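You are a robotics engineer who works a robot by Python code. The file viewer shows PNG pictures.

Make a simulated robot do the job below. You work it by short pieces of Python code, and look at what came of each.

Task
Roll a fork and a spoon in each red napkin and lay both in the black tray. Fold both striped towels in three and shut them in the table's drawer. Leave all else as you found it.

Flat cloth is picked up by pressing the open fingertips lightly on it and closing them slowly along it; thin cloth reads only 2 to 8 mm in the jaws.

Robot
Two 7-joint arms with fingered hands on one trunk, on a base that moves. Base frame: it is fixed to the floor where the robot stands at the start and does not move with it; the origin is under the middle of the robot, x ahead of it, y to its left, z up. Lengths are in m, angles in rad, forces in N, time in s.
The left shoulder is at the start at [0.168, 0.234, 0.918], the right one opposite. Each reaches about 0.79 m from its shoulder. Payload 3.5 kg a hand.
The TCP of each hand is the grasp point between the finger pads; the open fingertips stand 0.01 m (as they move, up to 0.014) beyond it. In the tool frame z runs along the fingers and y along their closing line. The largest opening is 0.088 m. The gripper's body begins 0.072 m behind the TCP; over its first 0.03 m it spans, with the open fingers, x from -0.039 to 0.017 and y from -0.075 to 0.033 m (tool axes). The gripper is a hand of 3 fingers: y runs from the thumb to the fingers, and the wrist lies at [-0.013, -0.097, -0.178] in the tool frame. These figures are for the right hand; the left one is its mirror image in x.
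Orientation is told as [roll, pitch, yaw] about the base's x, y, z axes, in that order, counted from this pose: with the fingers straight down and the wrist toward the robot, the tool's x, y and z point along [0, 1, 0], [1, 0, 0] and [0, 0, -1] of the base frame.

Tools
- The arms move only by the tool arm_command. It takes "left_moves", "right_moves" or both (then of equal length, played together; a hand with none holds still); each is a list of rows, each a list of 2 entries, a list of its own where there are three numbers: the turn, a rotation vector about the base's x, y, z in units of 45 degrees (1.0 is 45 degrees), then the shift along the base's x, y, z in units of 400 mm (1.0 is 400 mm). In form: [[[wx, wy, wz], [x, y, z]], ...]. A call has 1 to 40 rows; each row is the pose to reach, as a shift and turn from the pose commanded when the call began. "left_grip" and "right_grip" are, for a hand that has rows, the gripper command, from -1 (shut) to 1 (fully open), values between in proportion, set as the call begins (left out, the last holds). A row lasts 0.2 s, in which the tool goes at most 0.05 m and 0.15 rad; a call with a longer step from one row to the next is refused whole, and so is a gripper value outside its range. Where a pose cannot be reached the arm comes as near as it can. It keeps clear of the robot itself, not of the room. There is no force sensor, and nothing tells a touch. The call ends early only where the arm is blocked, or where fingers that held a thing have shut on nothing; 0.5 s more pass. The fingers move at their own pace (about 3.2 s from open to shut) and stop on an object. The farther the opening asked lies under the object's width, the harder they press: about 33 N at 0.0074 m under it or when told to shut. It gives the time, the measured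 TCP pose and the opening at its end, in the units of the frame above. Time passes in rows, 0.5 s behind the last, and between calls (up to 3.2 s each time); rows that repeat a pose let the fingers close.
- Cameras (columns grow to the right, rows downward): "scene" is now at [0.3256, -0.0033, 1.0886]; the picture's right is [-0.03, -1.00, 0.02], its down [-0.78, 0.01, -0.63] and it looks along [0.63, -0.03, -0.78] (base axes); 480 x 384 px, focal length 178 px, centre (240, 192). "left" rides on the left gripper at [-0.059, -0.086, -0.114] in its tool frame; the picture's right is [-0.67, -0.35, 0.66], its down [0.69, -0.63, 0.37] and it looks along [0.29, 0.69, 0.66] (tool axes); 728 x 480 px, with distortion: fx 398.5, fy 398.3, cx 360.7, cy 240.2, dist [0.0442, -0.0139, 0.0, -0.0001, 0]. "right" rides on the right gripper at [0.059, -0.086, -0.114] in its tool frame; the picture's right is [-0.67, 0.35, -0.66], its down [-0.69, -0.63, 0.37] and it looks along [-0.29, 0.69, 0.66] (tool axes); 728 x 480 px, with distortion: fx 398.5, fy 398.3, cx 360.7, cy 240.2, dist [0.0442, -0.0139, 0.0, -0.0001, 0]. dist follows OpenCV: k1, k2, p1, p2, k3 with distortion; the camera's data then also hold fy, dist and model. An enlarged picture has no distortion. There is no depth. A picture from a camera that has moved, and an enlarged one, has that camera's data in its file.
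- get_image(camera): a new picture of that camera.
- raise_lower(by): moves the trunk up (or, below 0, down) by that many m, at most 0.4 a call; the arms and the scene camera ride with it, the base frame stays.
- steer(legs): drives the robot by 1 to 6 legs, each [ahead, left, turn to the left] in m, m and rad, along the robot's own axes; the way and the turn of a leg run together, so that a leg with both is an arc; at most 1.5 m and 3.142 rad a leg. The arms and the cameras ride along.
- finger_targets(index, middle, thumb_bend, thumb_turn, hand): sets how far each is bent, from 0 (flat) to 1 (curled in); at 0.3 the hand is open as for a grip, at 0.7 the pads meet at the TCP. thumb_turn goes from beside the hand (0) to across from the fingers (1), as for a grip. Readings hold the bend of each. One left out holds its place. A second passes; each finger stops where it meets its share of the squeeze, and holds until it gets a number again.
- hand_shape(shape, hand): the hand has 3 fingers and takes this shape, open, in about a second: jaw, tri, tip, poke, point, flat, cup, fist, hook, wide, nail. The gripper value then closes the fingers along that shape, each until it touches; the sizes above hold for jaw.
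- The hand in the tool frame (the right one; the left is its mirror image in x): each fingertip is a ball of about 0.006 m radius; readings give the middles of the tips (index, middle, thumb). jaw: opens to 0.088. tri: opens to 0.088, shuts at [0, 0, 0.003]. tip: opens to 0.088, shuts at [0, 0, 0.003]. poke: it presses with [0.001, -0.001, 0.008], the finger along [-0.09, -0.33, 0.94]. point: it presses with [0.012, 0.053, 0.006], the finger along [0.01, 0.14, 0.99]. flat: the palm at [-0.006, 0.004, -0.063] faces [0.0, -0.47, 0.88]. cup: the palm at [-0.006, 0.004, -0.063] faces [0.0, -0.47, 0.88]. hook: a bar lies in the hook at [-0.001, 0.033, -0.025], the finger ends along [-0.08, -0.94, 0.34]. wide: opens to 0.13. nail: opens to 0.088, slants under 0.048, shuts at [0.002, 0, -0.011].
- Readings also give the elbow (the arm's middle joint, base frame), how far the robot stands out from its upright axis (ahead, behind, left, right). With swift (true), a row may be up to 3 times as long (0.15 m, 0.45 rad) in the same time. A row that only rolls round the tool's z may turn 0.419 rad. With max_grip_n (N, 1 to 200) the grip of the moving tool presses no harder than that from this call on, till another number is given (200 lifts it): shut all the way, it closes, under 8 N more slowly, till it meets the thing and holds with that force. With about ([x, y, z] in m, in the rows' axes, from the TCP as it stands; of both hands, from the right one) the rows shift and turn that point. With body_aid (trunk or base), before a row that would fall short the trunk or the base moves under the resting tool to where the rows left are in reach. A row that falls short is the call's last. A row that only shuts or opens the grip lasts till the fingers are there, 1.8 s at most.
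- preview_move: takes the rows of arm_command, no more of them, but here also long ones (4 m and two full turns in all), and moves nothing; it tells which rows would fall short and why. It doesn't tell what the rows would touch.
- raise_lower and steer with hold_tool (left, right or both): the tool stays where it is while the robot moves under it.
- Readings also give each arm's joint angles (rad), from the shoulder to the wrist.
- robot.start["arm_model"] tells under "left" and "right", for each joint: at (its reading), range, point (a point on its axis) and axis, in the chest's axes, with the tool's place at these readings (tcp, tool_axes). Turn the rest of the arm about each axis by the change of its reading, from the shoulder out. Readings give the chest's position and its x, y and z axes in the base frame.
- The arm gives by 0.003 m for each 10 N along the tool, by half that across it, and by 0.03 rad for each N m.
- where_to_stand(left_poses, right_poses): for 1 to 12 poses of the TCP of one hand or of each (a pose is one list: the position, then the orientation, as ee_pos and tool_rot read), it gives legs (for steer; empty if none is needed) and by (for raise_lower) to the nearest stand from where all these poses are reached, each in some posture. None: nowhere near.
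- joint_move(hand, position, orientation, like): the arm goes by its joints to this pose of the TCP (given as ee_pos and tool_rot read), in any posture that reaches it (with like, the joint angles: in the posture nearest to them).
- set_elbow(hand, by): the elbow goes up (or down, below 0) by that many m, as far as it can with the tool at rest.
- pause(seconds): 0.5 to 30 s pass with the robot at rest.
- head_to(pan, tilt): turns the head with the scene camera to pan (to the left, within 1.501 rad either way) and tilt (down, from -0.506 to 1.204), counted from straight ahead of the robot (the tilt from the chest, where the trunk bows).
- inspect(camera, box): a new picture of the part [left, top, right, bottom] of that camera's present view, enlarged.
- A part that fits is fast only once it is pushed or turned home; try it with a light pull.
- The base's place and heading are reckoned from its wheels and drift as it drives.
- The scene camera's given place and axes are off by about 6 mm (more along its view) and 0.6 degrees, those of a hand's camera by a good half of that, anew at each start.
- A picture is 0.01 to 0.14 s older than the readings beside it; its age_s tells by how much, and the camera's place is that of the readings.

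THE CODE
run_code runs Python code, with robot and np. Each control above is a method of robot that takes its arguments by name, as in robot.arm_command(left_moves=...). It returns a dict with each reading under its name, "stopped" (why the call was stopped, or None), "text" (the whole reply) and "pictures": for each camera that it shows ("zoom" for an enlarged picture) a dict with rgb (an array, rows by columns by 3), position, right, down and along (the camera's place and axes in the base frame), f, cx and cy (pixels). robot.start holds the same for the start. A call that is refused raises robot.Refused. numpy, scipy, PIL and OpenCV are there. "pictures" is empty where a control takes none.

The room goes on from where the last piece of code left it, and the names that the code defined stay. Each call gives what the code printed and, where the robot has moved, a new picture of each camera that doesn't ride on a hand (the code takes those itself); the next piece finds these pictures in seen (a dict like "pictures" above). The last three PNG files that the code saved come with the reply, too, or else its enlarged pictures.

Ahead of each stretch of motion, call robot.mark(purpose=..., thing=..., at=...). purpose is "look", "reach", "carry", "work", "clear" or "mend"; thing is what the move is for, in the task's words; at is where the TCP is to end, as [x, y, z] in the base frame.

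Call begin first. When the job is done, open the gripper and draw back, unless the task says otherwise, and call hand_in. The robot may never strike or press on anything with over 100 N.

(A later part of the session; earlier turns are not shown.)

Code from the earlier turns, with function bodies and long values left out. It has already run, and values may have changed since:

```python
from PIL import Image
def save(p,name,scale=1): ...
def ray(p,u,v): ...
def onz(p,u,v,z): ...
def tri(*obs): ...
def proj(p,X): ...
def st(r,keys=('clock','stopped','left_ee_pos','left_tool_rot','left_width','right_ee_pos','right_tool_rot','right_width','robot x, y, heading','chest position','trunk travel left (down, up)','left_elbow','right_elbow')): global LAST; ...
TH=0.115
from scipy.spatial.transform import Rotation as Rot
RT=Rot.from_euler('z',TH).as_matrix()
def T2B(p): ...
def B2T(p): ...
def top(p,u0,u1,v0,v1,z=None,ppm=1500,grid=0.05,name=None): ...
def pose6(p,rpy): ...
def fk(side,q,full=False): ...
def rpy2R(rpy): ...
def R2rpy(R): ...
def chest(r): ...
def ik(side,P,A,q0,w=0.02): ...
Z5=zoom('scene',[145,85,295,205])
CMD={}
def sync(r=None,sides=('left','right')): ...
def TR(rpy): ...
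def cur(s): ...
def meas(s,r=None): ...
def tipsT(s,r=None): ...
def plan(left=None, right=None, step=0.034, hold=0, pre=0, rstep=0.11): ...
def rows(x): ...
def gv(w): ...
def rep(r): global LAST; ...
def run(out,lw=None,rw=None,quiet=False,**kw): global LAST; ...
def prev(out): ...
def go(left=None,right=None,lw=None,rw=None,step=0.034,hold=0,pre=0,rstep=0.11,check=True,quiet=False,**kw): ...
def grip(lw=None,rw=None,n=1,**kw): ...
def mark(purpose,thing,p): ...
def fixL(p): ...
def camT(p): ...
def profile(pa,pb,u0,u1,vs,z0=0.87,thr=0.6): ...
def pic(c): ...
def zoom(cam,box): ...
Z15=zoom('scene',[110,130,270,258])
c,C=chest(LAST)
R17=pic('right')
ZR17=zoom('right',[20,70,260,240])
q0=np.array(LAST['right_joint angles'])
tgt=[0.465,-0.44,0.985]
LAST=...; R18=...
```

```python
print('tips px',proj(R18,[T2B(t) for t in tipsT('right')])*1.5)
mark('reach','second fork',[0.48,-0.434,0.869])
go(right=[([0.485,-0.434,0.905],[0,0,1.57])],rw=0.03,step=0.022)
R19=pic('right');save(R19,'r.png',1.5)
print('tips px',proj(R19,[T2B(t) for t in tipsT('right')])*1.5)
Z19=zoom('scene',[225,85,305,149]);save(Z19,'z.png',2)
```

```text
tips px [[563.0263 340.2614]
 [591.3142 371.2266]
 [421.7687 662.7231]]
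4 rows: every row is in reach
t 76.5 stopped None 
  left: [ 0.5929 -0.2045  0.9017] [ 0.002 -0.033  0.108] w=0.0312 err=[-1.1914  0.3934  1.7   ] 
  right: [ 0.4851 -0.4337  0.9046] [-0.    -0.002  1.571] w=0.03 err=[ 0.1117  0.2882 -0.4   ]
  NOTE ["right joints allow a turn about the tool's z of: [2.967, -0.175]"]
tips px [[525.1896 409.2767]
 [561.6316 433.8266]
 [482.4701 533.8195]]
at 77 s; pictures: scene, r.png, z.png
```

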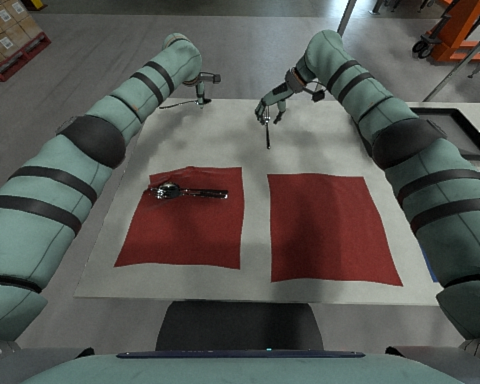

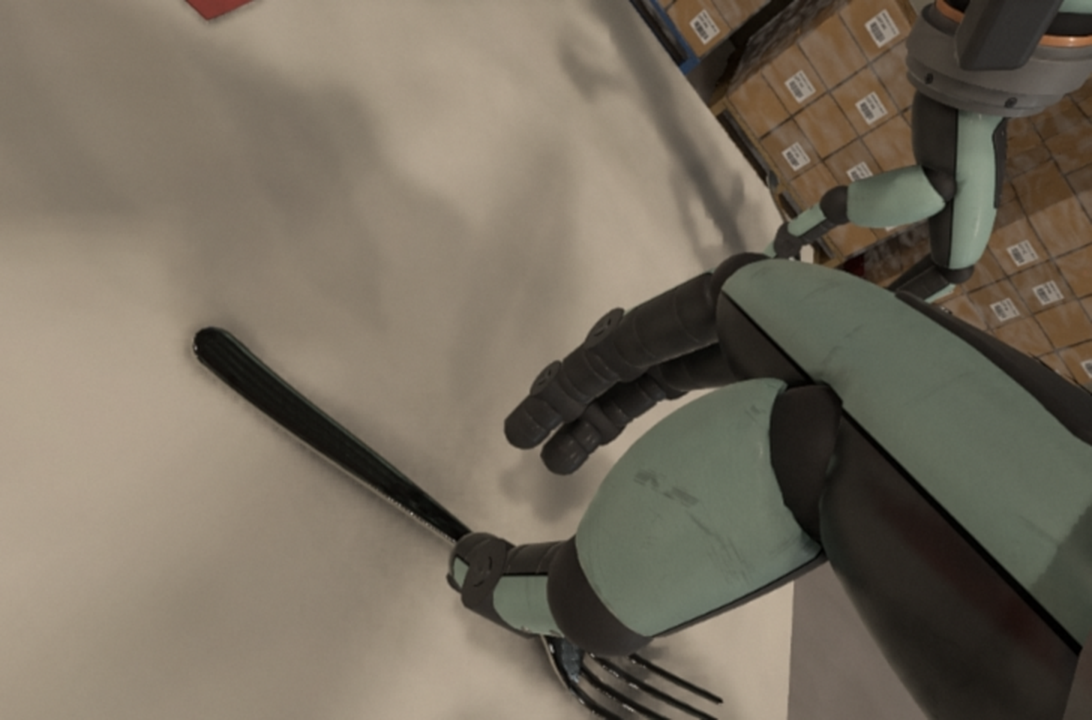

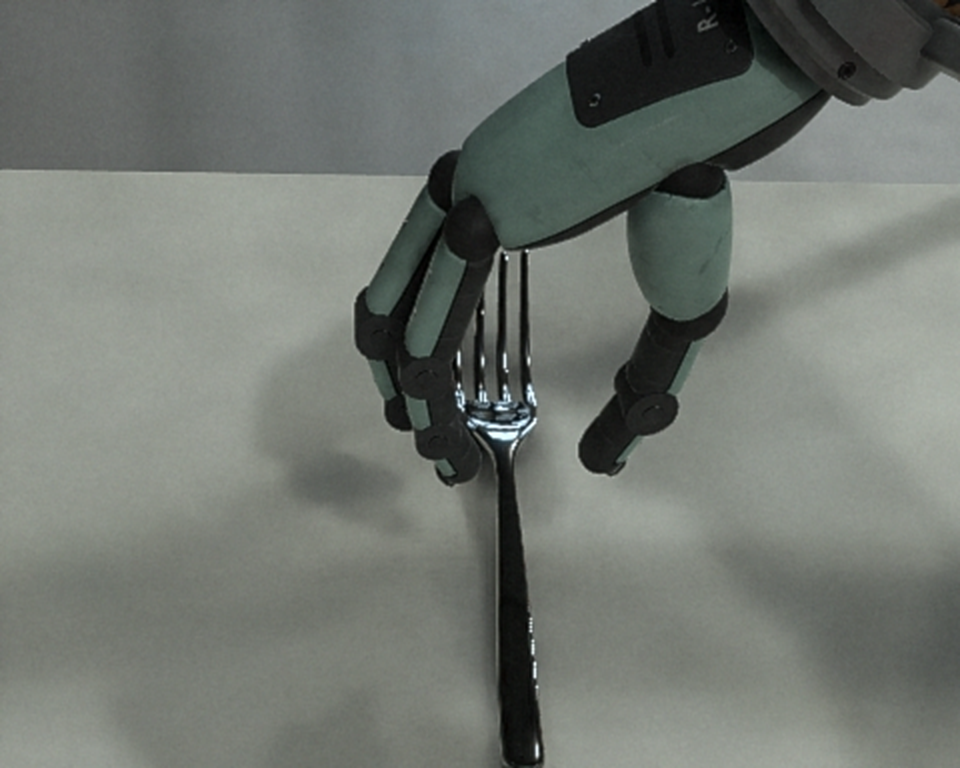

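```python
def fixR(p):
    q=dict(p);k=p['f']/398.5;q['position']=p['position']-0.0036*p['down'];q['cy']=p['cy']+2.2*k;return q
r17,r18,r19,zr17=fixR(R17),fixR(R18),fixR(R19),fixR(ZR17)
print(proj(r19,[T2B(t) for t in tipsT('right')])*1.5)
for nm,o in {'end':[(zr17,106/1.3,533/1.3),(r18,196/1.5,458/1.5),(r19,196/1.5,337/1.5),(Z5,792/2,408/2)],'ltine':[(zr17,679/1.3,114/1.3),(r18,596/1.5,712/1.5),(r19,721/1.5,702/1.5),(Z5,758/2,132/2)],
  'neck':[(zr17,508/1.3,272/1.3),(Z5,782/2,240/2)],'napA':[(r18,206/1.5,200/1.5),(r19,208/1.5,19/1.5),(Z15,790/2,219/2)]}.items():
    x,e=tri(*o);print(nm,B2T(x),e)
def profile_u(pa,pb,v0,v1,us,z0=0.866,thr=0.55):
    res=[]
    for u in us:
        z=z0
        for it in range(4):
            vs=[];ws=[]
            for p in(pa,pb):
                im=top(p,u-0.002,u+0.002,v0,v1,z=z,ppm=4000,grid=0).astype(float).mean((0,2))
                idx=np.nonzero(im<np.percentile(im,75)*thr)[0]
                if len(idx)==0: vs.append(np.nan);ws.append(0);continue
                vs.append(v1-(idx.min()+idx.max()+1)/2/4000);ws.append((idx.max()-idx.min())/4)
            ca,cb=camT(pa),camT(pb)
            dz=(vs[0]-vs[1])/((vs[0]-ca[1])/(ca[2]-z)-(vs[1]-cb[1])/(cb[2]-z))
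            if not np.isfinite(dz):break
            z+=dz
        res.append((u,vs[0],z,*ws))
    return np.array(res)
print(profile_u(r19,Z5,-0.452,-0.416,np.arange(0.41,0.50,0.01)))
print(profile_u(r18,Z5,-0.452,-0.416,np.arange(0.41,0.52,0.01)))
a=top(r19,0.39,0.62,-0.48,-0.39,z=0.865,ppm=4000,grid=0.01);b=top(zr17,0.39,0.62,-0.48,-0.39,z=0.865,ppm=4000,grid=0.01);c_=top(Z5,0.39,0.62,-0.48,-0.39,z=0.865,ppm=4000,grid=0.01)
Image.fromarray(np.hstack([a,b,c_])).save('c.png')
```

```text
[[525.1853 425.6031]
 [561.6352 449.6662]
 [482.4309 552.6701]]
end [ 0.4053 -0.4333  0.8591] [0.0031, 0.0028, 0.0018, 0.0026]
ltine [ 0.6058 -0.423   0.8761] [0.0036, 0.002, 0.003, 0.0022]
neck [ 0.5198 -0.4323  0.8702] [0.001, 0.001]
napA [ 0.3335 -0.3486  0.861 ] [0.0009, 0.0007, 0.0014]
[[ 0.41   -0.4314  0.8548 12.      0.    ]
 [ 0.42   -0.4327  0.8565 11.75   10.75  ]
 [ 0.43   -0.4327  0.8569 11.25   10.75  ]
 [ 0.44   -0.4325  0.8573 10.75    9.75  ]
 [ 0.45   -0.4322  0.8584 10.25    8.75  ]
 [ 0.46   -0.4324  0.8601  9.5     8.5   ]
 [ 0.47   -0.4326  0.862   8.5     8.    ]
 [ 0.48   -0.4325  0.8633  7.25    7.5   ]
 [ 0.49   -0.4326  0.8647  6.5     6.75  ]
 [ 0.5    -0.4311  0.8622 10.5     6.5   ]]
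[[ 0.41   -0.4321  0.8518 11.      0.    ]
 [ 0.42   -0.4321  0.8512 11.5     7.5   ]
 [ 0.43   -0.4334  0.8542 11.     10.5   ]
 [ 0.44   -0.433   0.8545 10.75    9.75  ]
 [ 0.45   -0.4327  0.855  10.25    8.75  ]
 [ 0.46   -0.4329  0.8572  9.5     8.75  ]
 [ 0.47   -0.4331  0.8587  8.5     8.    ]
 [ 0.48   -0.4332  0.8609  7.25    7.75  ]
 [ 0.49   -0.4332  0.8618  6.25    7.25  ]
 [ 0.5    -0.4334  0.8628  5.5     6.25  ]
 [ 0.51   -0.432   0.864   4.75    5.5   ]
 [ 0.52   -0.425   0.8635  4.75    6.75  ]]
at 77 s; pictures: c.png
```

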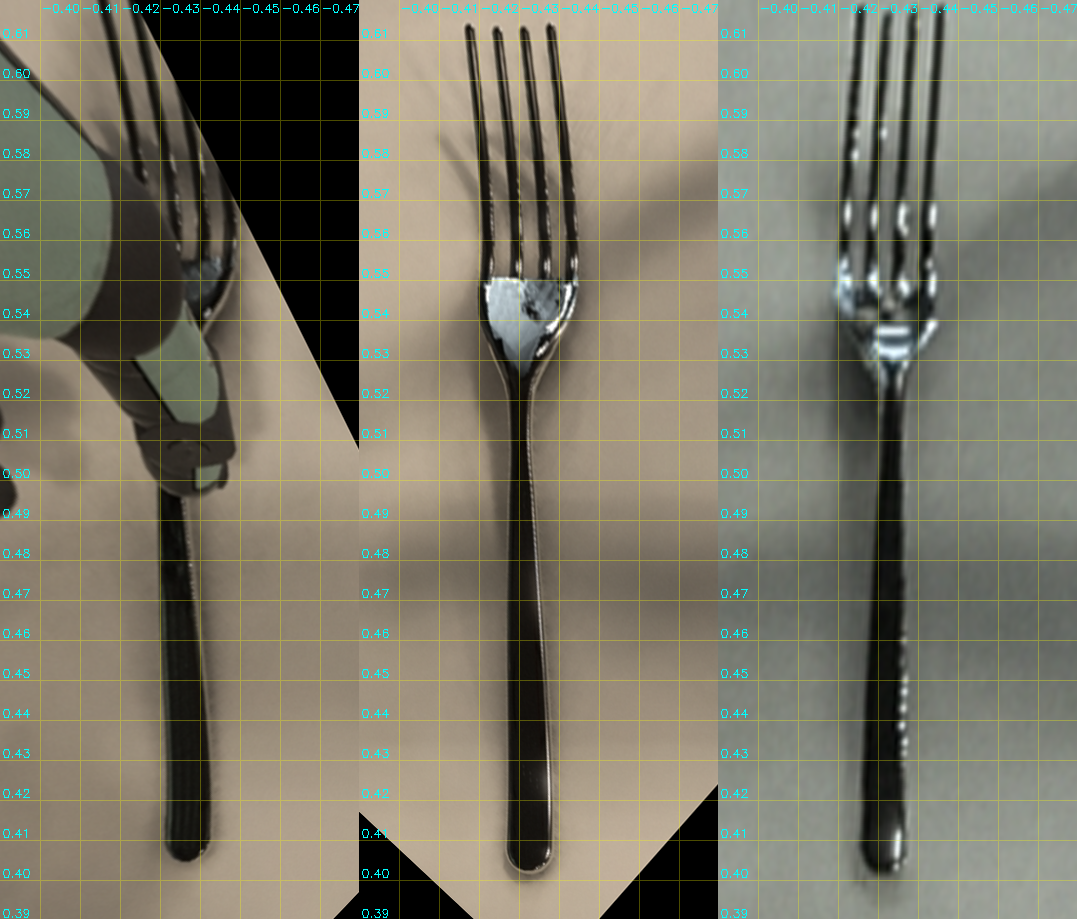

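```python
g=[0.462,-0.4328,0.868]
mark('reach','second fork',g)
go(right=[([0.465,-0.433,0.885],[0,0,1.565]),(g,[0,0,1.565])],rw=0.024,step=[0.016,0.008])
print(LAST['right_fingertips'],tipsT('right'))
grip(rw=0,max_grip_n=12)
print(LAST['right_fingertips'],LAST['right_bend'])
save(zoom('right',[190,170,500,400]),'l0.png',1.2)
mark('carry','second fork',[0.228,-0.52,0.885])
go(right=[([0.462,-0.4328,0.888],[0,0,1.565])],step=0.008)
print(LAST['right_fingertips'],LAST['right_bend'])
R20=pic('right');save(R20,'r.png',1.2)
Z20=zoom('scene',[225,90,305,154]);save(Z20,'z.png',2)
```

```text
4 rows: every row is in reach
t 77.8 stopped None 
  left: [ 0.5924 -0.2044  0.9019] [ 0.002 -0.033  0.108] w=0.0312 err=[-1.6914  0.3934  1.9   ] 
  right: [ 0.462  -0.4327  0.8701] [-0.003  0.     1.561] w=0.0246 err=[-0.0025  0.1353  2.1   ]
  NOTE ["right joints allow a turn about the tool's z of: [2.793, -0.349]"]
[[0.0052, 0.0169, 0.0032], [-0.0092, 0.0182, 0.0029], [-0.0001, -0.0182, 0.002]] [[ 0.457  -0.4157  0.8669]
 [ 0.4714 -0.4146  0.8672]
 [ 0.4619 -0.4509  0.8681]]
t 79.5 stopped None 
  left: [ 0.592  -0.205   0.9023] [ 0.002 -0.033  0.108] w=0.0312 err=[-1.9914 -0.2066  2.3   ] 
  right: [ 0.4617 -0.4337  0.8721] [-0.003  0.002  1.561] w=0.0027 err=[-0.2025 -0.9647  4.1   ]
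  NOTE ["right joints allow a turn about the tool's z of: [2.793, -0.349]"]
[[0.0043, 0.0018, 0.0011], [-0.0088, 0.0055, 0.0025], [0.0009, -0.01, 0.0034]] [0.72, 0.7, 0.68, 1.0]
3 rows: every row is in reach
t 80.8 stopped stopped in row 3 (right hand): the held thing left the tool; the commanded pose is now the measured one 
  left: [ 0.593  -0.2046  0.9017] [ 0.002 -0.033  0.108] w=0.0312 err=[-0.9914  0.2934  1.7   ] 
  right: [ 0.4623 -0.4325  0.8878] [-0.002  0.002  1.562] w=0.0 err=[ 0.2975  0.3353 -0.2   ]
  NOTE ["right joints allow a turn about the tool's z of: [2.793, -0.349]", 'stopped in row 3 (right hand): the held thing left the tool; the commanded pose is now the measured one']
Traceback (most recent call last):
  File "code41", line 10, in <module>
    go(right=[([0.462,-0.4328,0.888],[0,0,1.565])],step=0.008)
    ~~^^^^^^^^^^^^^^^^^^^^^^^^^^^^^^^^^^^^^^^^^^^^^^^^^^^^^^^^
  File "code15", line 67, in go
    if r['stopped']: raise RuntimeError('stopped: '+str(r['stopped']))
                     ^^^^^^^^^^^^^^^^^^^^^^^^^^^^^^^^^^^^^^^^^^^^^^^^^
RuntimeError: stopped: stopped in row 3 (right hand): the held thing left the tool; the commanded pose is now the measured one
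at 81 s; pictures: scene, l0.png
```

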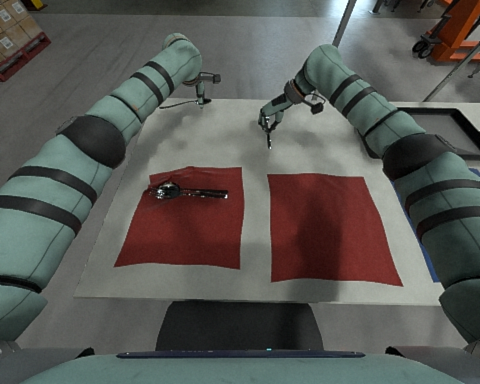

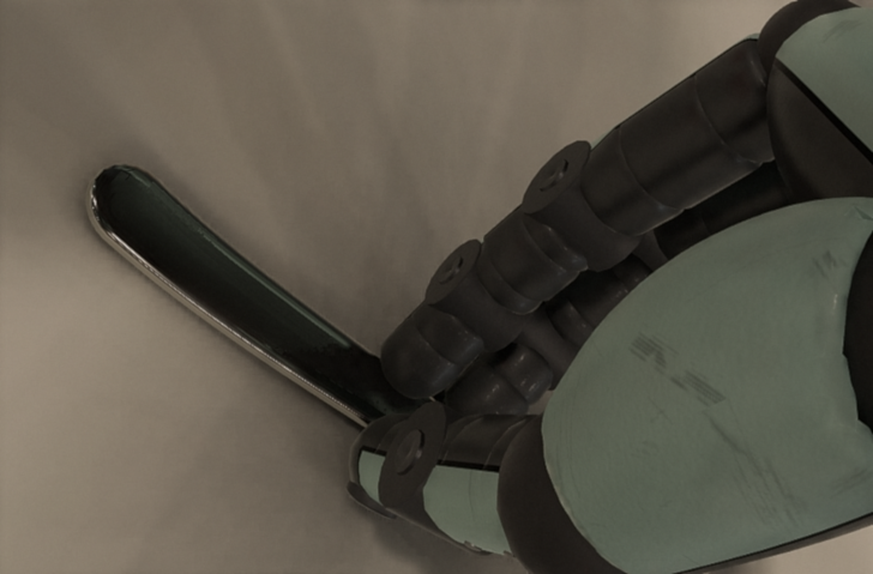

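```python
ZT=0.860
def leanR(lean,yaw): return RT@Rot.from_euler('y',-lean).as_matrix()@rpy2R([0,0,yaw])
A=leanR(0.16,1.565)
g=[0.521,-0.4335,0.8705]
mark('mend','second fork',g)
go(right=[([0.50,-0.4335,0.892],leanR(0.1,1.565)),([0.519,-0.4335,0.884],A),(g,A)],rw=0.028,step=[0.014,0.012,0.007],hold=1)
print(LAST['right_fingertips'],tipsT('right'))
save(zoom('right',[190,170,500,400]),'l0.png',1.2)
Z20=zoom('scene',[225,85,305,149]);save(Z20,'z.png',2)
```

```text
8 rows: every row is in reach
t 82.6 stopped None 
  left: [ 0.5927 -0.2043  0.9019] [ 0.002 -0.033  0.108] w=0.0312 err=[-1.3914  0.5934  1.9   ] 
  right: [ 0.5221 -0.4333  0.8712] [-0.157 -0.007  1.567] w=0.0289 err=[1.1068 0.3606 0.7   ]
  NOTE ["right joints allow a turn about the tool's z of: [2.967, 0.0]"]
[[0.005, 0.0196, 0.0037], [-0.0091, 0.0199, 0.0024], [-0.0001, -0.0202, 0.0015]] [[ 0.5179 -0.4136  0.8669]
 [ 0.5316 -0.4134  0.8704]
 [ 0.5224 -0.4535  0.8696]]
at 83 s; pictures: scene, l0.png, z.png
```

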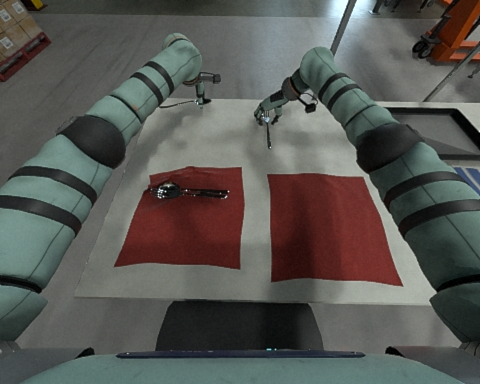

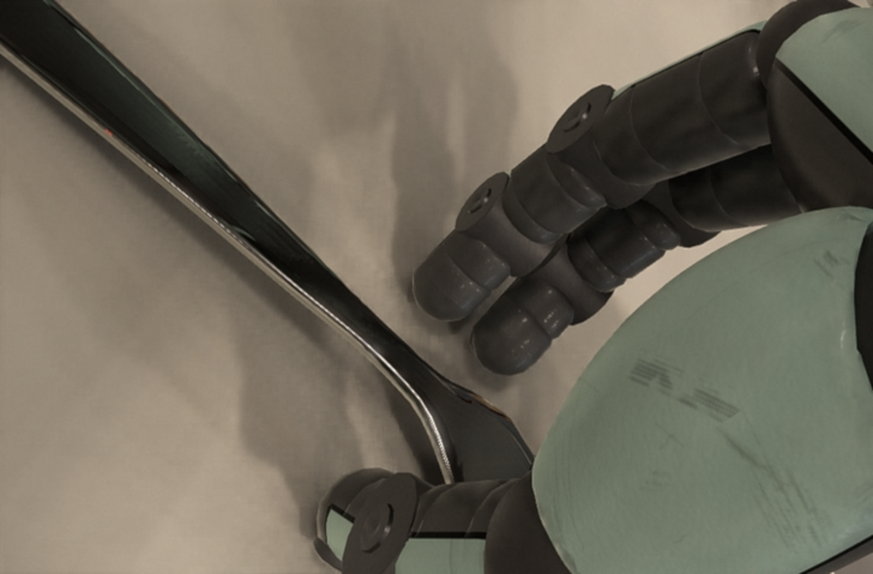

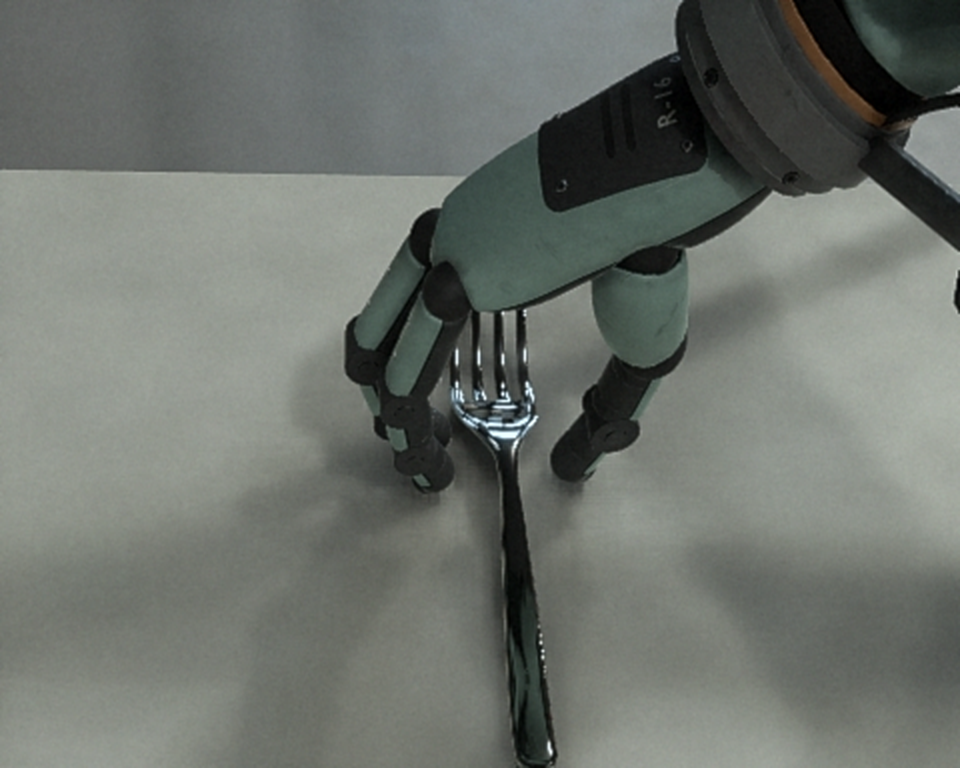

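```python
grip(rw=0,max_grip_n=10)
print(LAST['right_fingertips'],LAST['right_bend'])
save(zoom('right',[190,170,500,400]),'l0.png',1.2)
mark('carry','second fork',[0.228,-0.57,0.885])
try: go(right=[([0.516,-0.4335,0.892],A)],step=0.008)
except RuntimeError as e: print(e)
print(LAST['right_fingertips'],LAST['right_bend'])
R20=pic('right');save(R20,'r.png',1.2)
Z20=zoom('scene',[225,85,305,149]);save(Z20,'z.png',2)
```

```text
t 84.5 stopped None 
  left: [ 0.5929 -0.2044  0.9017] [ 0.002 -0.033  0.108] w=0.0312 err=[-1.1914  0.4934  1.7   ] 
  right: [ 0.5223 -0.4332  0.8708] [-0.157 -0.005  1.566] w=0.0023 err=[1.2068 0.4606 0.3   ]
  NOTE ["right joints allow a turn about the tool's z of: [2.967, 0.0]"]
[[0.006, 0.0031, 0.0025], [-0.0095, 0.0039, 0.0013], [0.0001, -0.004, 0.0018]] [0.71, 0.71, 0.68, 1.0]
3 rows: every row is in reach
t 86.3 stopped None 
  left: [ 0.5931 -0.2045  0.9016] [ 0.002 -0.033  0.108] w=0.0312 err=[-0.9914  0.3934  1.6   ] 
  right: [ 0.5158 -0.4337  0.8918] [-0.157 -0.005  1.566] w=0.0 err=[-0.1262 -0.2657 -0.2   ]
  NOTE ["right joints allow a turn about the tool's z of: [2.967, 0.0]"]
[[0.0062, 0.0013, 0.003], [-0.0083, 0.0016, 0.0028], [-0.0012, -0.0051, 0.0016]] [0.71, 0.71, 0.71, 1.0]
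at 86 s; pictures: scene, l0.png, r.png, z.png
```

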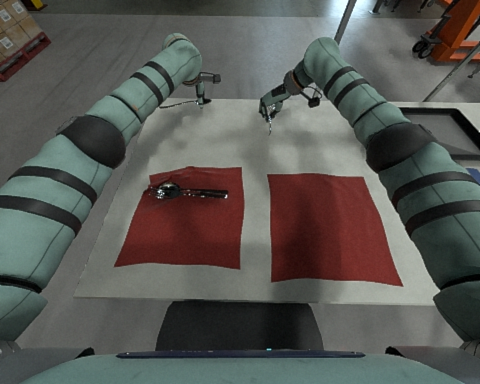

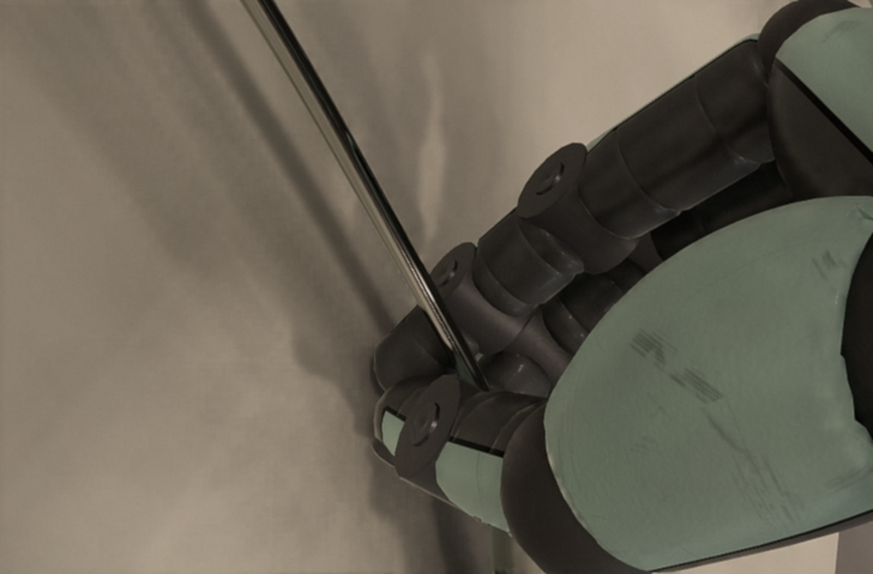

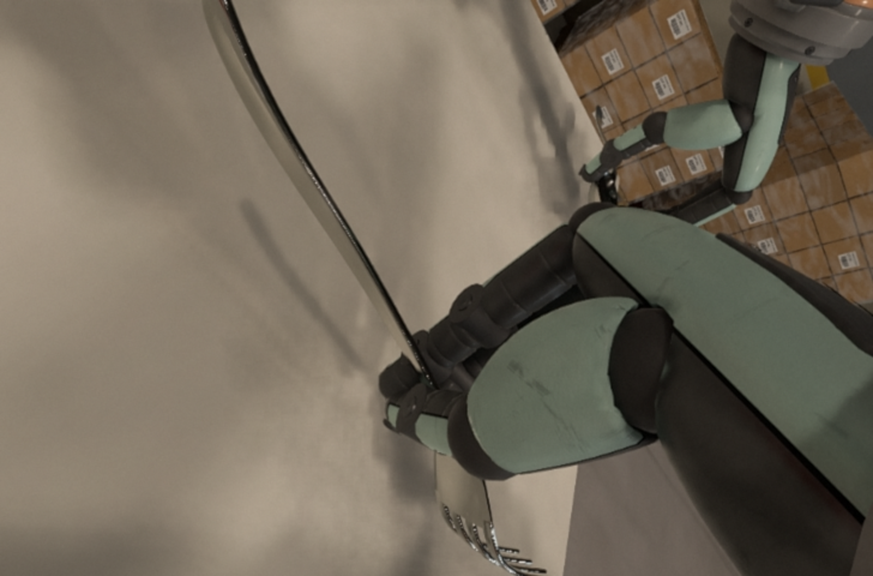

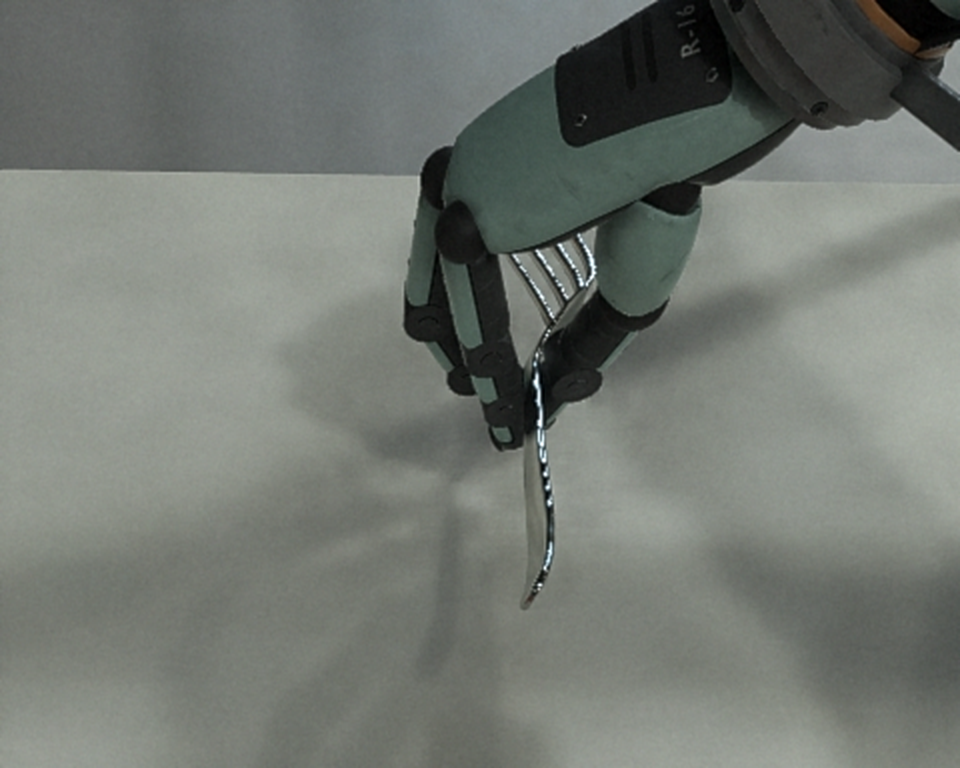

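```python
g=[0.228,-0.571,0.88]
mark('carry','second fork',g)
for b in(0.08,0.14,0.2,0.26):
    out=plan(right=[([0.50,-0.44,0.925],[-0.2,0,1.5]),([0.37,-0.53,0.945],[-0.24,b/2,0.7]),([0.24,-0.571,0.925],[-0.24,b,0.03]),([0.228,-0.571,0.905],[-0.24,b,0.0])],step=[0.014,0.028,0.028,0.012],rstep=0.085)
    if prev(out):break
else: raise RuntimeError
print(b);run(out)
print(LAST['right_fingertips'],LAST['right_bend'])
R21=pic('right');save(R21,'r.png',1.2)
Z21=zoom('scene',[255,140,415,268]);save(Z21,'z.png',2)
```

```text
22 rows: right hand would fall short: row 20, 21, 22 (row 20: joint 4 at its end (1 is at the shoulder); short by 0.006 m and 0.017 rad; another posture of the arm reaches the last pose; with body_aid the robot looks for a place from which the rows are in reach)
22 rows: every row is in reach
0.14
t 91.9 stopped None 
  left: [ 0.5925 -0.205   0.9017] [ 0.002 -0.033  0.108] w=0.0296 err=[-1.4914 -0.2066  1.7   ] 
  right: [ 0.2279 -0.5712  0.9055] [-0.237  0.14  -0.   ] w=0.0 err=[-0.1062 -0.2268  0.5   ]
  NOTE ["right joints allow a turn about the tool's z of: [0.349, -2.269]"]
[[0.0049, 0.0014, 0.0025], [-0.0083, 0.0016, 0.0028], [-0.0008, -0.0029, 0.001]] [0.71, 0.72, 0.72, 1.0]
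at 92 s; pictures: scene, r.png, z.png
```

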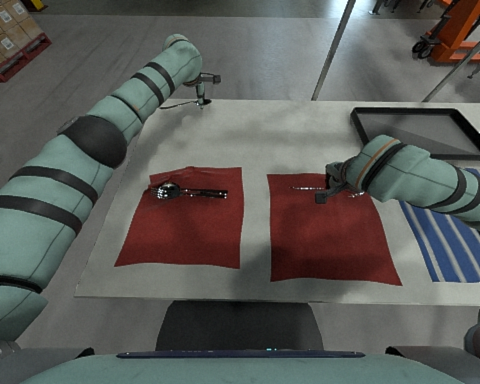

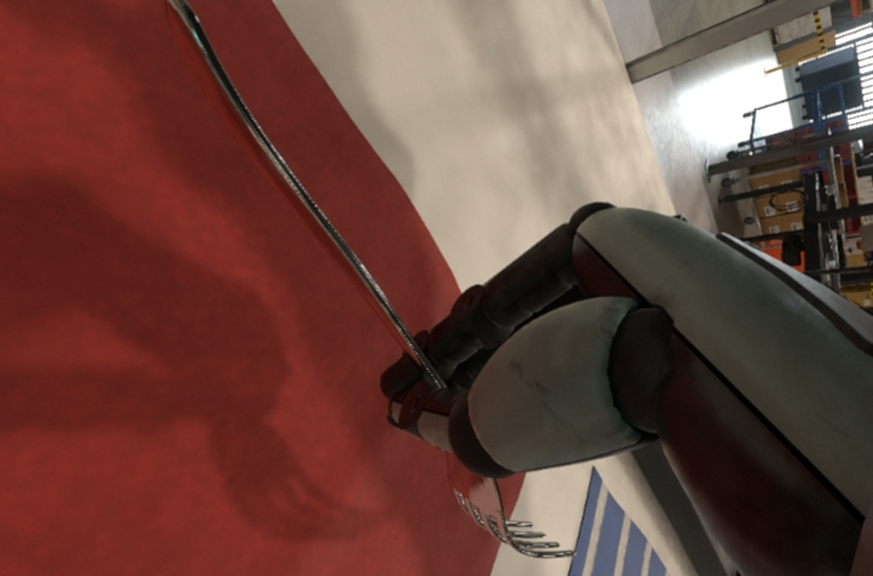

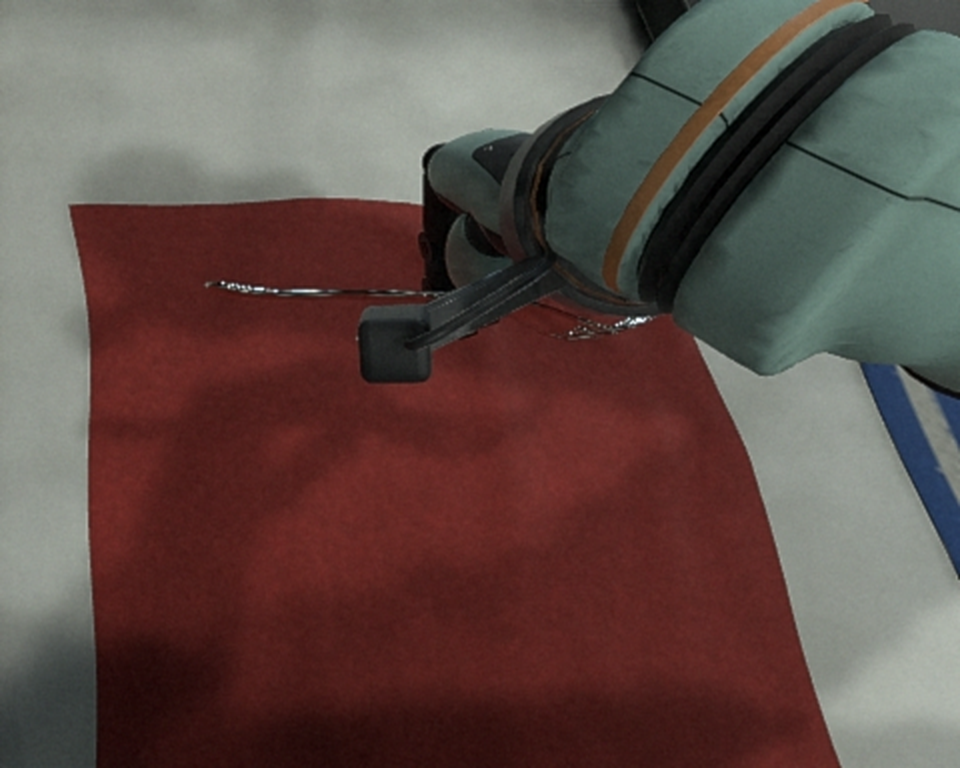

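```python
g=[0.228,-0.571,0.879]
mark('carry','second fork',g)
go(right=[(g,[-0.22,0.13,0.0])],step=0.011,quiet=True)
mark('clear','second fork',g)
grip(rw=0.026)
save(pic('right'),'r.png',1.2)
mark('carry','second spoon',[0.40,-0.36,0.94])
go(right=[([0.232,-0.575,0.915],[-0.18,0.13,0]),([0.36,-0.72,0.99],[0,0.05,0])],left=[([0.575,-0.215,0.925],[0,-0.02,0.1]),([0.42,-0.36,0.94],[0,0,0.03])],step=[0.018,0.034])
Z22=zoom('scene',[255,140,415,268]);save(Z22,'z.png',2)
```

```text
3 rows: every row is in reach
t 94.1 stopped None 
  left: [ 0.5926 -0.2049  0.9016] [ 0.002 -0.033  0.108] w=0.0289 err=[-1.3914 -0.1066  1.6   ] 
  right: [ 0.2282 -0.5719  0.8794] [-0.218  0.134  0.002] w=0.0242 err=[ 0.2938 -0.8268  0.4   ]
  NOTE ["right joints allow a turn about the tool's z of: [0.349, -2.443]"]
9 rows: every row is in reach
t 97.1 stopped None 
  left: [ 0.4189 -0.3605  0.9417] [ 0.002 -0.003  0.028] w=0.0289 err=[-1.0264 -0.6645  1.7   ] 
  right: [ 0.3599 -0.7205  0.9895] [0.002 0.051 0.002] w=0.0242 err=[-0.0315 -0.4576 -0.5   ]
  NOTE ["left joints allow a turn about the tool's z of: [2.094, -0.873]", "right joints allow a turn about the tool's z of: [1.222, -1.571]"]
at 97 s; pictures: scene, r.png, z.png
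```

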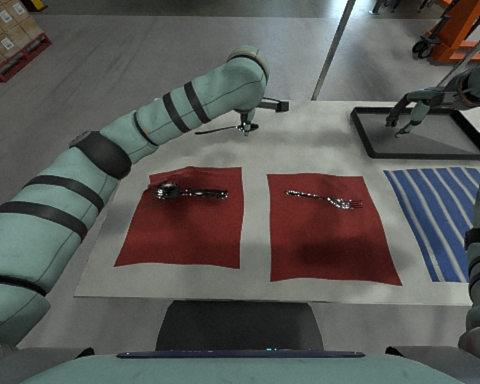

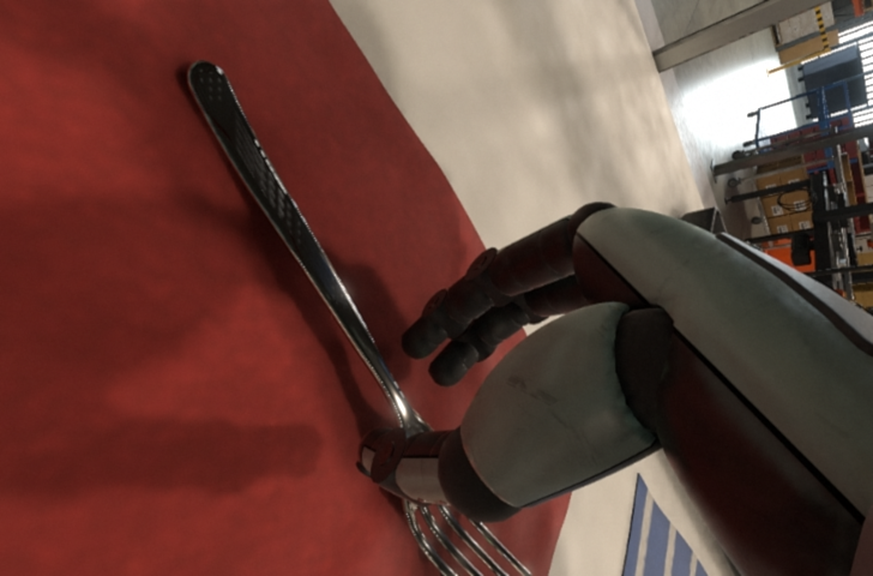

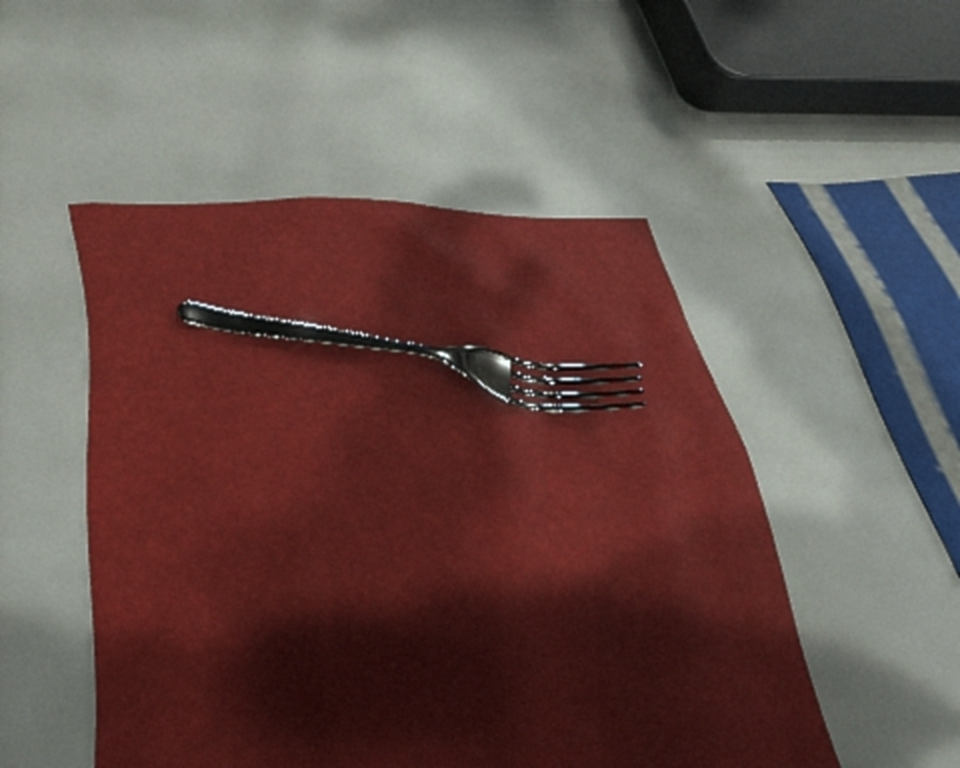

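```python
mark('carry','second spoon',[0.225,-0.42,0.94])
r=robot.steer(legs=[[-0.195,-0.05,-0.015]]);LAST=r;sync();rep(r);print(r['robot x, y, heading'],B2T(r['robot x, y, heading'][:2]+[0]),r['chest position'])
Z23=zoom('scene',[95,105,365,230]);top(Z23,-0.03,0.45,-0.8,0.03,name='b.png',ppm=1400,z=0.862)
L23=pic('left');save(L23,'l.png')
```

```text
t 99.3 stopped None 
  left: [ 0.2286 -0.422   0.941 ] [ 0.002 -0.004  0.007] w=0.0289 err=[0. 0. 0.] 
  right: [ 0.1619 -0.7806  0.9892] [ 0.002  0.052 -0.019] w=0.0242 err=[0. 0. 0.]
[0.1523, 0.9239, 0.108] [-0.3571 -0.3962  0.    ] [0.1845, 0.9245, 1.1034]
at 99 s; pictures: scene, b.png, l.png
```

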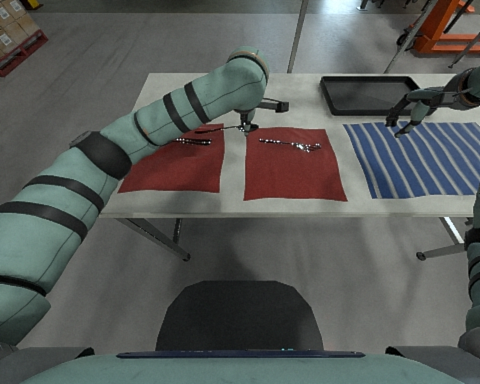

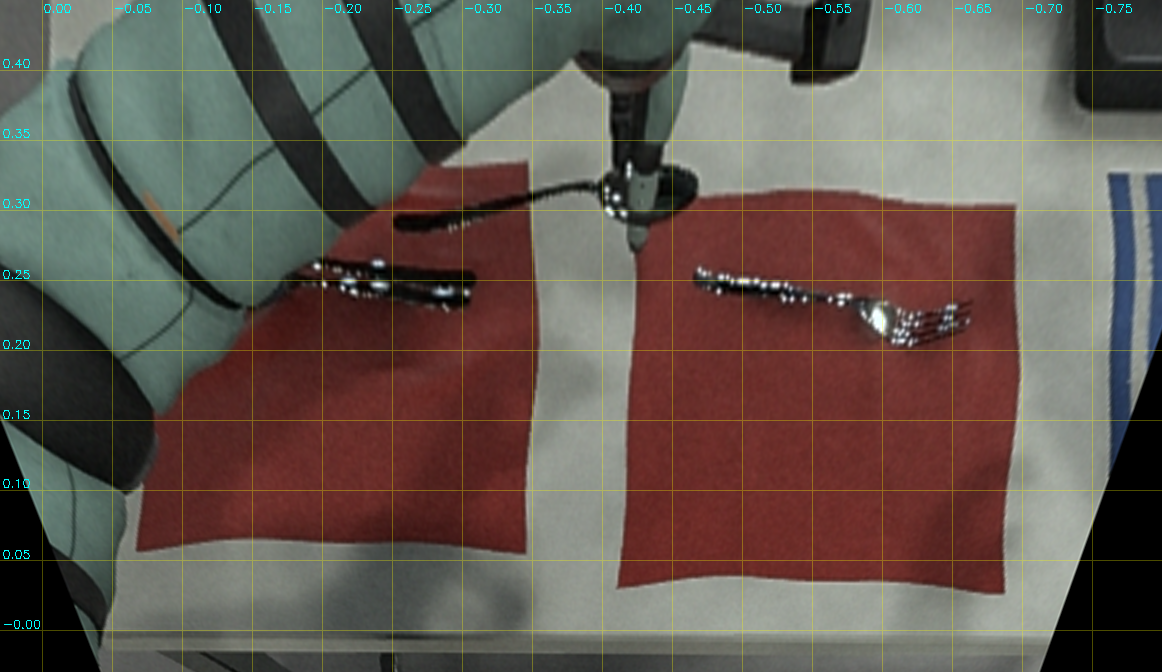

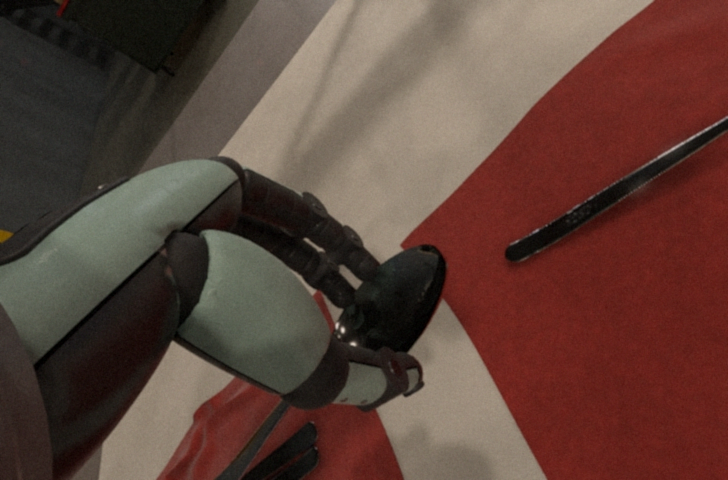

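```python
g=[0.223,-0.617,0.887]
mark('carry','second spoon',g)
go(left=[([0.225,-0.56,0.925],[0,0,-0.07]),([0.223,-0.613,0.905],[0,0,-0.1]),(g,[0,0,-0.1])],step=[0.034,0.025,0.009])
save(pic('left'),'l0.png',1.2)
mark('clear','second spoon',g)
grip(lw=0.05)
save(pic('left'),'l.png',1.2)
Z24=zoom('scene',[235,105,355,201]);save(Z24,'z.png',2)
```

```text
9 rows: left hand would fall short: row 7, 8, 9 (row 7: the arm would meet the robot's body; short by 0.011 m and 0.0 rad; no clear posture reaches the last pose from here; it does with the base 0.1 m ahead and 0.0 to the left; it does with the tool turned by [-0.175, -0.192, 0.0] rad about the base axes; with body_aid the robot looks for a place from which the rows are in reach)
Traceback (most recent call last):
  File "code47", line 4, in <module>
    go(left=[([0.225,-0.56,0.925],[0,0,-0.07]),([0.223,-0.613,0.905],[0,0,-0.1]),(g,[0,0,-0.1])],step=[0.034,0.025,0.009])
    ~~^^^^^^^^^^^^^^^^^^^^^^^^^^^^^^^^^^^^^^^^^^^^^^^^^^^^^^^^^^^^^^^^^^^^^^^^^^^^^^^^^^^^^^^^^^^^^^^^^^^^^^^^^^^^^^^^^^^^
  File "code15", line 65, in go
    if check and not prev(out): raise RuntimeError('would fall short')
                                ^^^^^^^^^^^^^^^^^^^^^^^^^^^^^^^^^^^^^^
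RuntimeError: would fall short
at 99 s; pictures: scene
```

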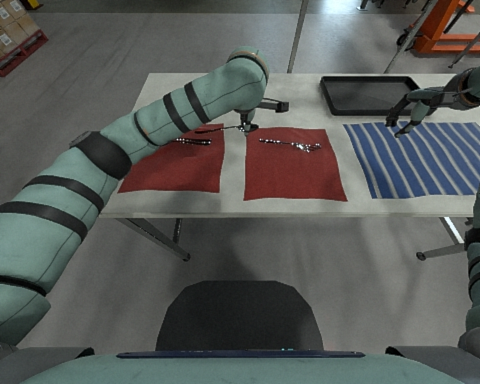

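```python
mark('carry','second spoon',[0.223,-0.617,0.887])
r=robot.steer(legs=[[0.0,-0.16,0.0]]);LAST=r;sync();rep(r);print(r['robot x, y, heading'],B2T(r['robot x, y, heading'][:2]+[0]))
Z23=zoom('scene',[150,105,330,230]);top(Z23,-0.03,0.45,-0.8,-0.3,name='b.png',ppm=1800,z=0.862)
L23=pic('left');top(fixL(L23),-0.03,0.45,-0.8,-0.3,name='l.png',ppm=1800,z=0.862);
```

```text
t 101.3 stopped None 
  left: [ 0.2275 -0.5793  0.9414] [ 0.002 -0.004  0.009] w=0.0289 err=[0. 0. 0.] 
  right: [ 0.1617 -0.9381  0.9896] [ 0.002  0.051 -0.016] w=0.0242 err=[0. 0. 0.]
[0.1731, 0.7618, 0.109] [-0.3551 -0.5596  0.    ]
at 101 s; pictures: scene, b.png, l.png
```

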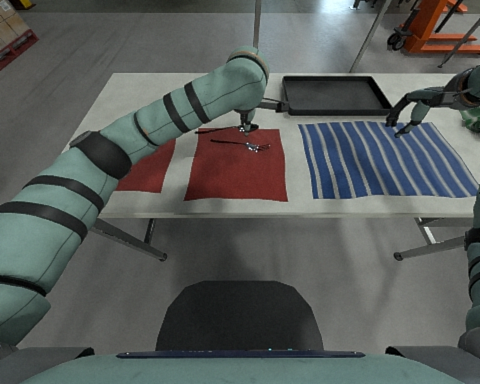

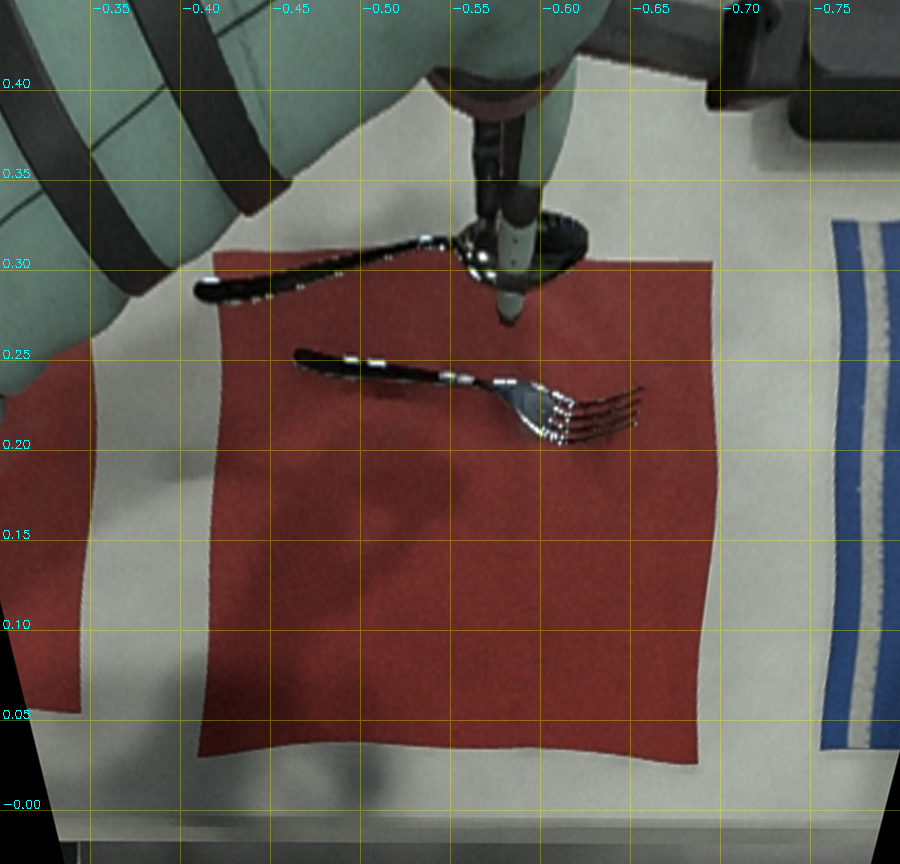

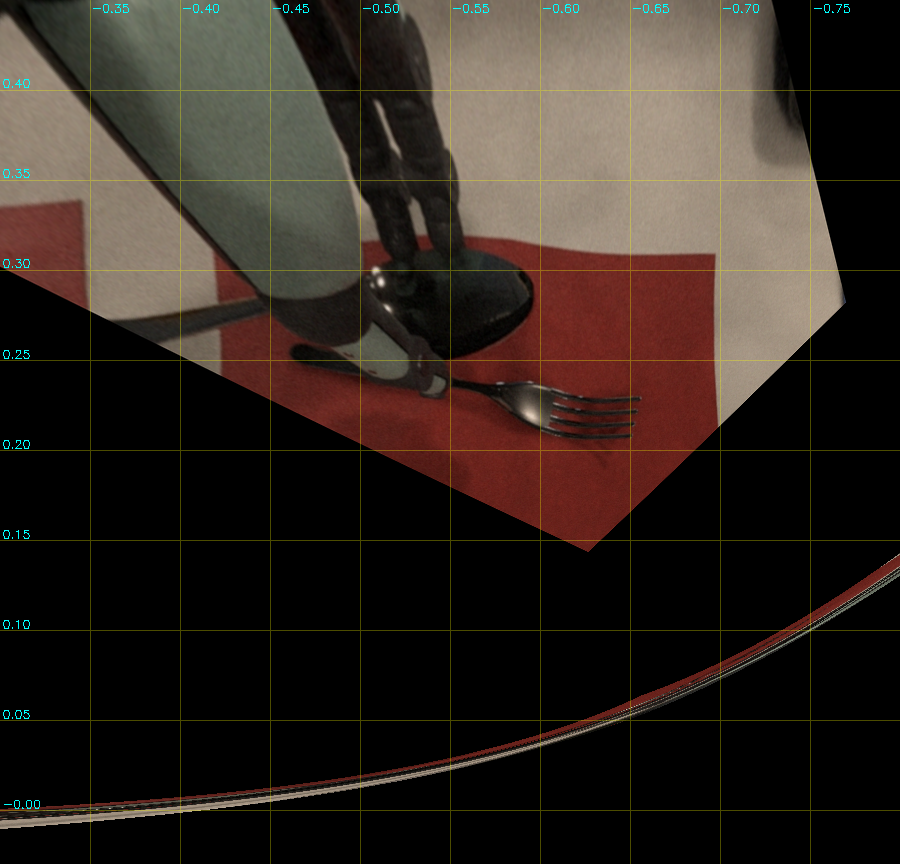

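```python
g=[0.222,-0.617,0.888]
mark('carry','second spoon',g)
go(left=[([0.223,-0.612,0.908],[0,0,-0.1]),(g,[0,0,-0.1])],step=[0.022,0.009])
save(pic('left'),'l0.png',1.2)
mark('clear','second spoon',g)
grip(lw=0.05)
mark('reach','right red napkin',[0.293,-0.445,0.87])
go(left=[([0.224,-0.612,0.92],[0,0,-0.1]),([0.26,-0.52,0.935],[0,0,-0.04]),([0.293,-0.445,0.905],[0,0,0])],
   right=[([0.18,-0.90,0.985],[0,0.04,0]),([0.25,-0.77,0.955],[0,0.02,0]),([0.29,-0.672,0.905],[0,0,0])],step=[0.02,0.034,0.034],rw=0.028)
Z24=zoom('scene',[165,105,315,225]);save(Z24,'z.png',2)
L24=pic('left');R24=pic('right')
a=top(fixL(L24),0.12,0.36,-0.74,-0.38,ppm=1800,z=0.862,grid=0.02);b=top(fixR(R24),0.12,0.36,-0.74,-0.38,ppm=1800,z=0.862,grid=0.02)
Image.fromarray(np.vstack([a,b])).save('c.png')
```

```text
5 rows: every row is in reach
t 102.7 stopped None 
  left: [ 0.2223 -0.6172  0.8875] [-0.     0.002 -0.099] w=0.0293 err=[ 0.2759 -0.1422 -0.5   ] 
  right: [ 0.1618 -0.9383  0.9895] [ 0.002  0.051 -0.016] w=0.0242 err=[ 0.1 -0.1 -0.1]
  NOTE ["left joints allow a turn about the tool's z of: [1.92, -1.222]"]
t 104.0 stopped None 
  left: [ 0.2222 -0.6171  0.8878] [-0.     0.002 -0.099] w=0.0499 err=[ 0.1759 -0.0422 -0.2   ] 
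  right: [ 0.1617 -0.9381  0.9895] [ 0.002  0.051 -0.016] w=0.0242 err=[ 0.   0.  -0.1]
  NOTE ["left joints allow a turn about the tool's z of: [1.92, -1.222]"]
11 rows: every row is in reach
t 107.5 stopped None 
  left: [ 0.2924 -0.445   0.9056] [ 0.     0.002 -0.003] w=0.0499 err=[-0.6187 -0.0531  0.6   ] 
  right: [ 0.2894 -0.6714  0.9048] [0. 0. 0.] w=0.0265 err=[-0.686   0.4917 -0.2   ]
  NOTE ["left joints allow a turn about the tool's z of: [1.745, -1.571]", "right joints allow a turn about the tool's z of: [1.571, -1.745]"]
at 108 s; pictures: scene, l0.png, z.png, c.png
```

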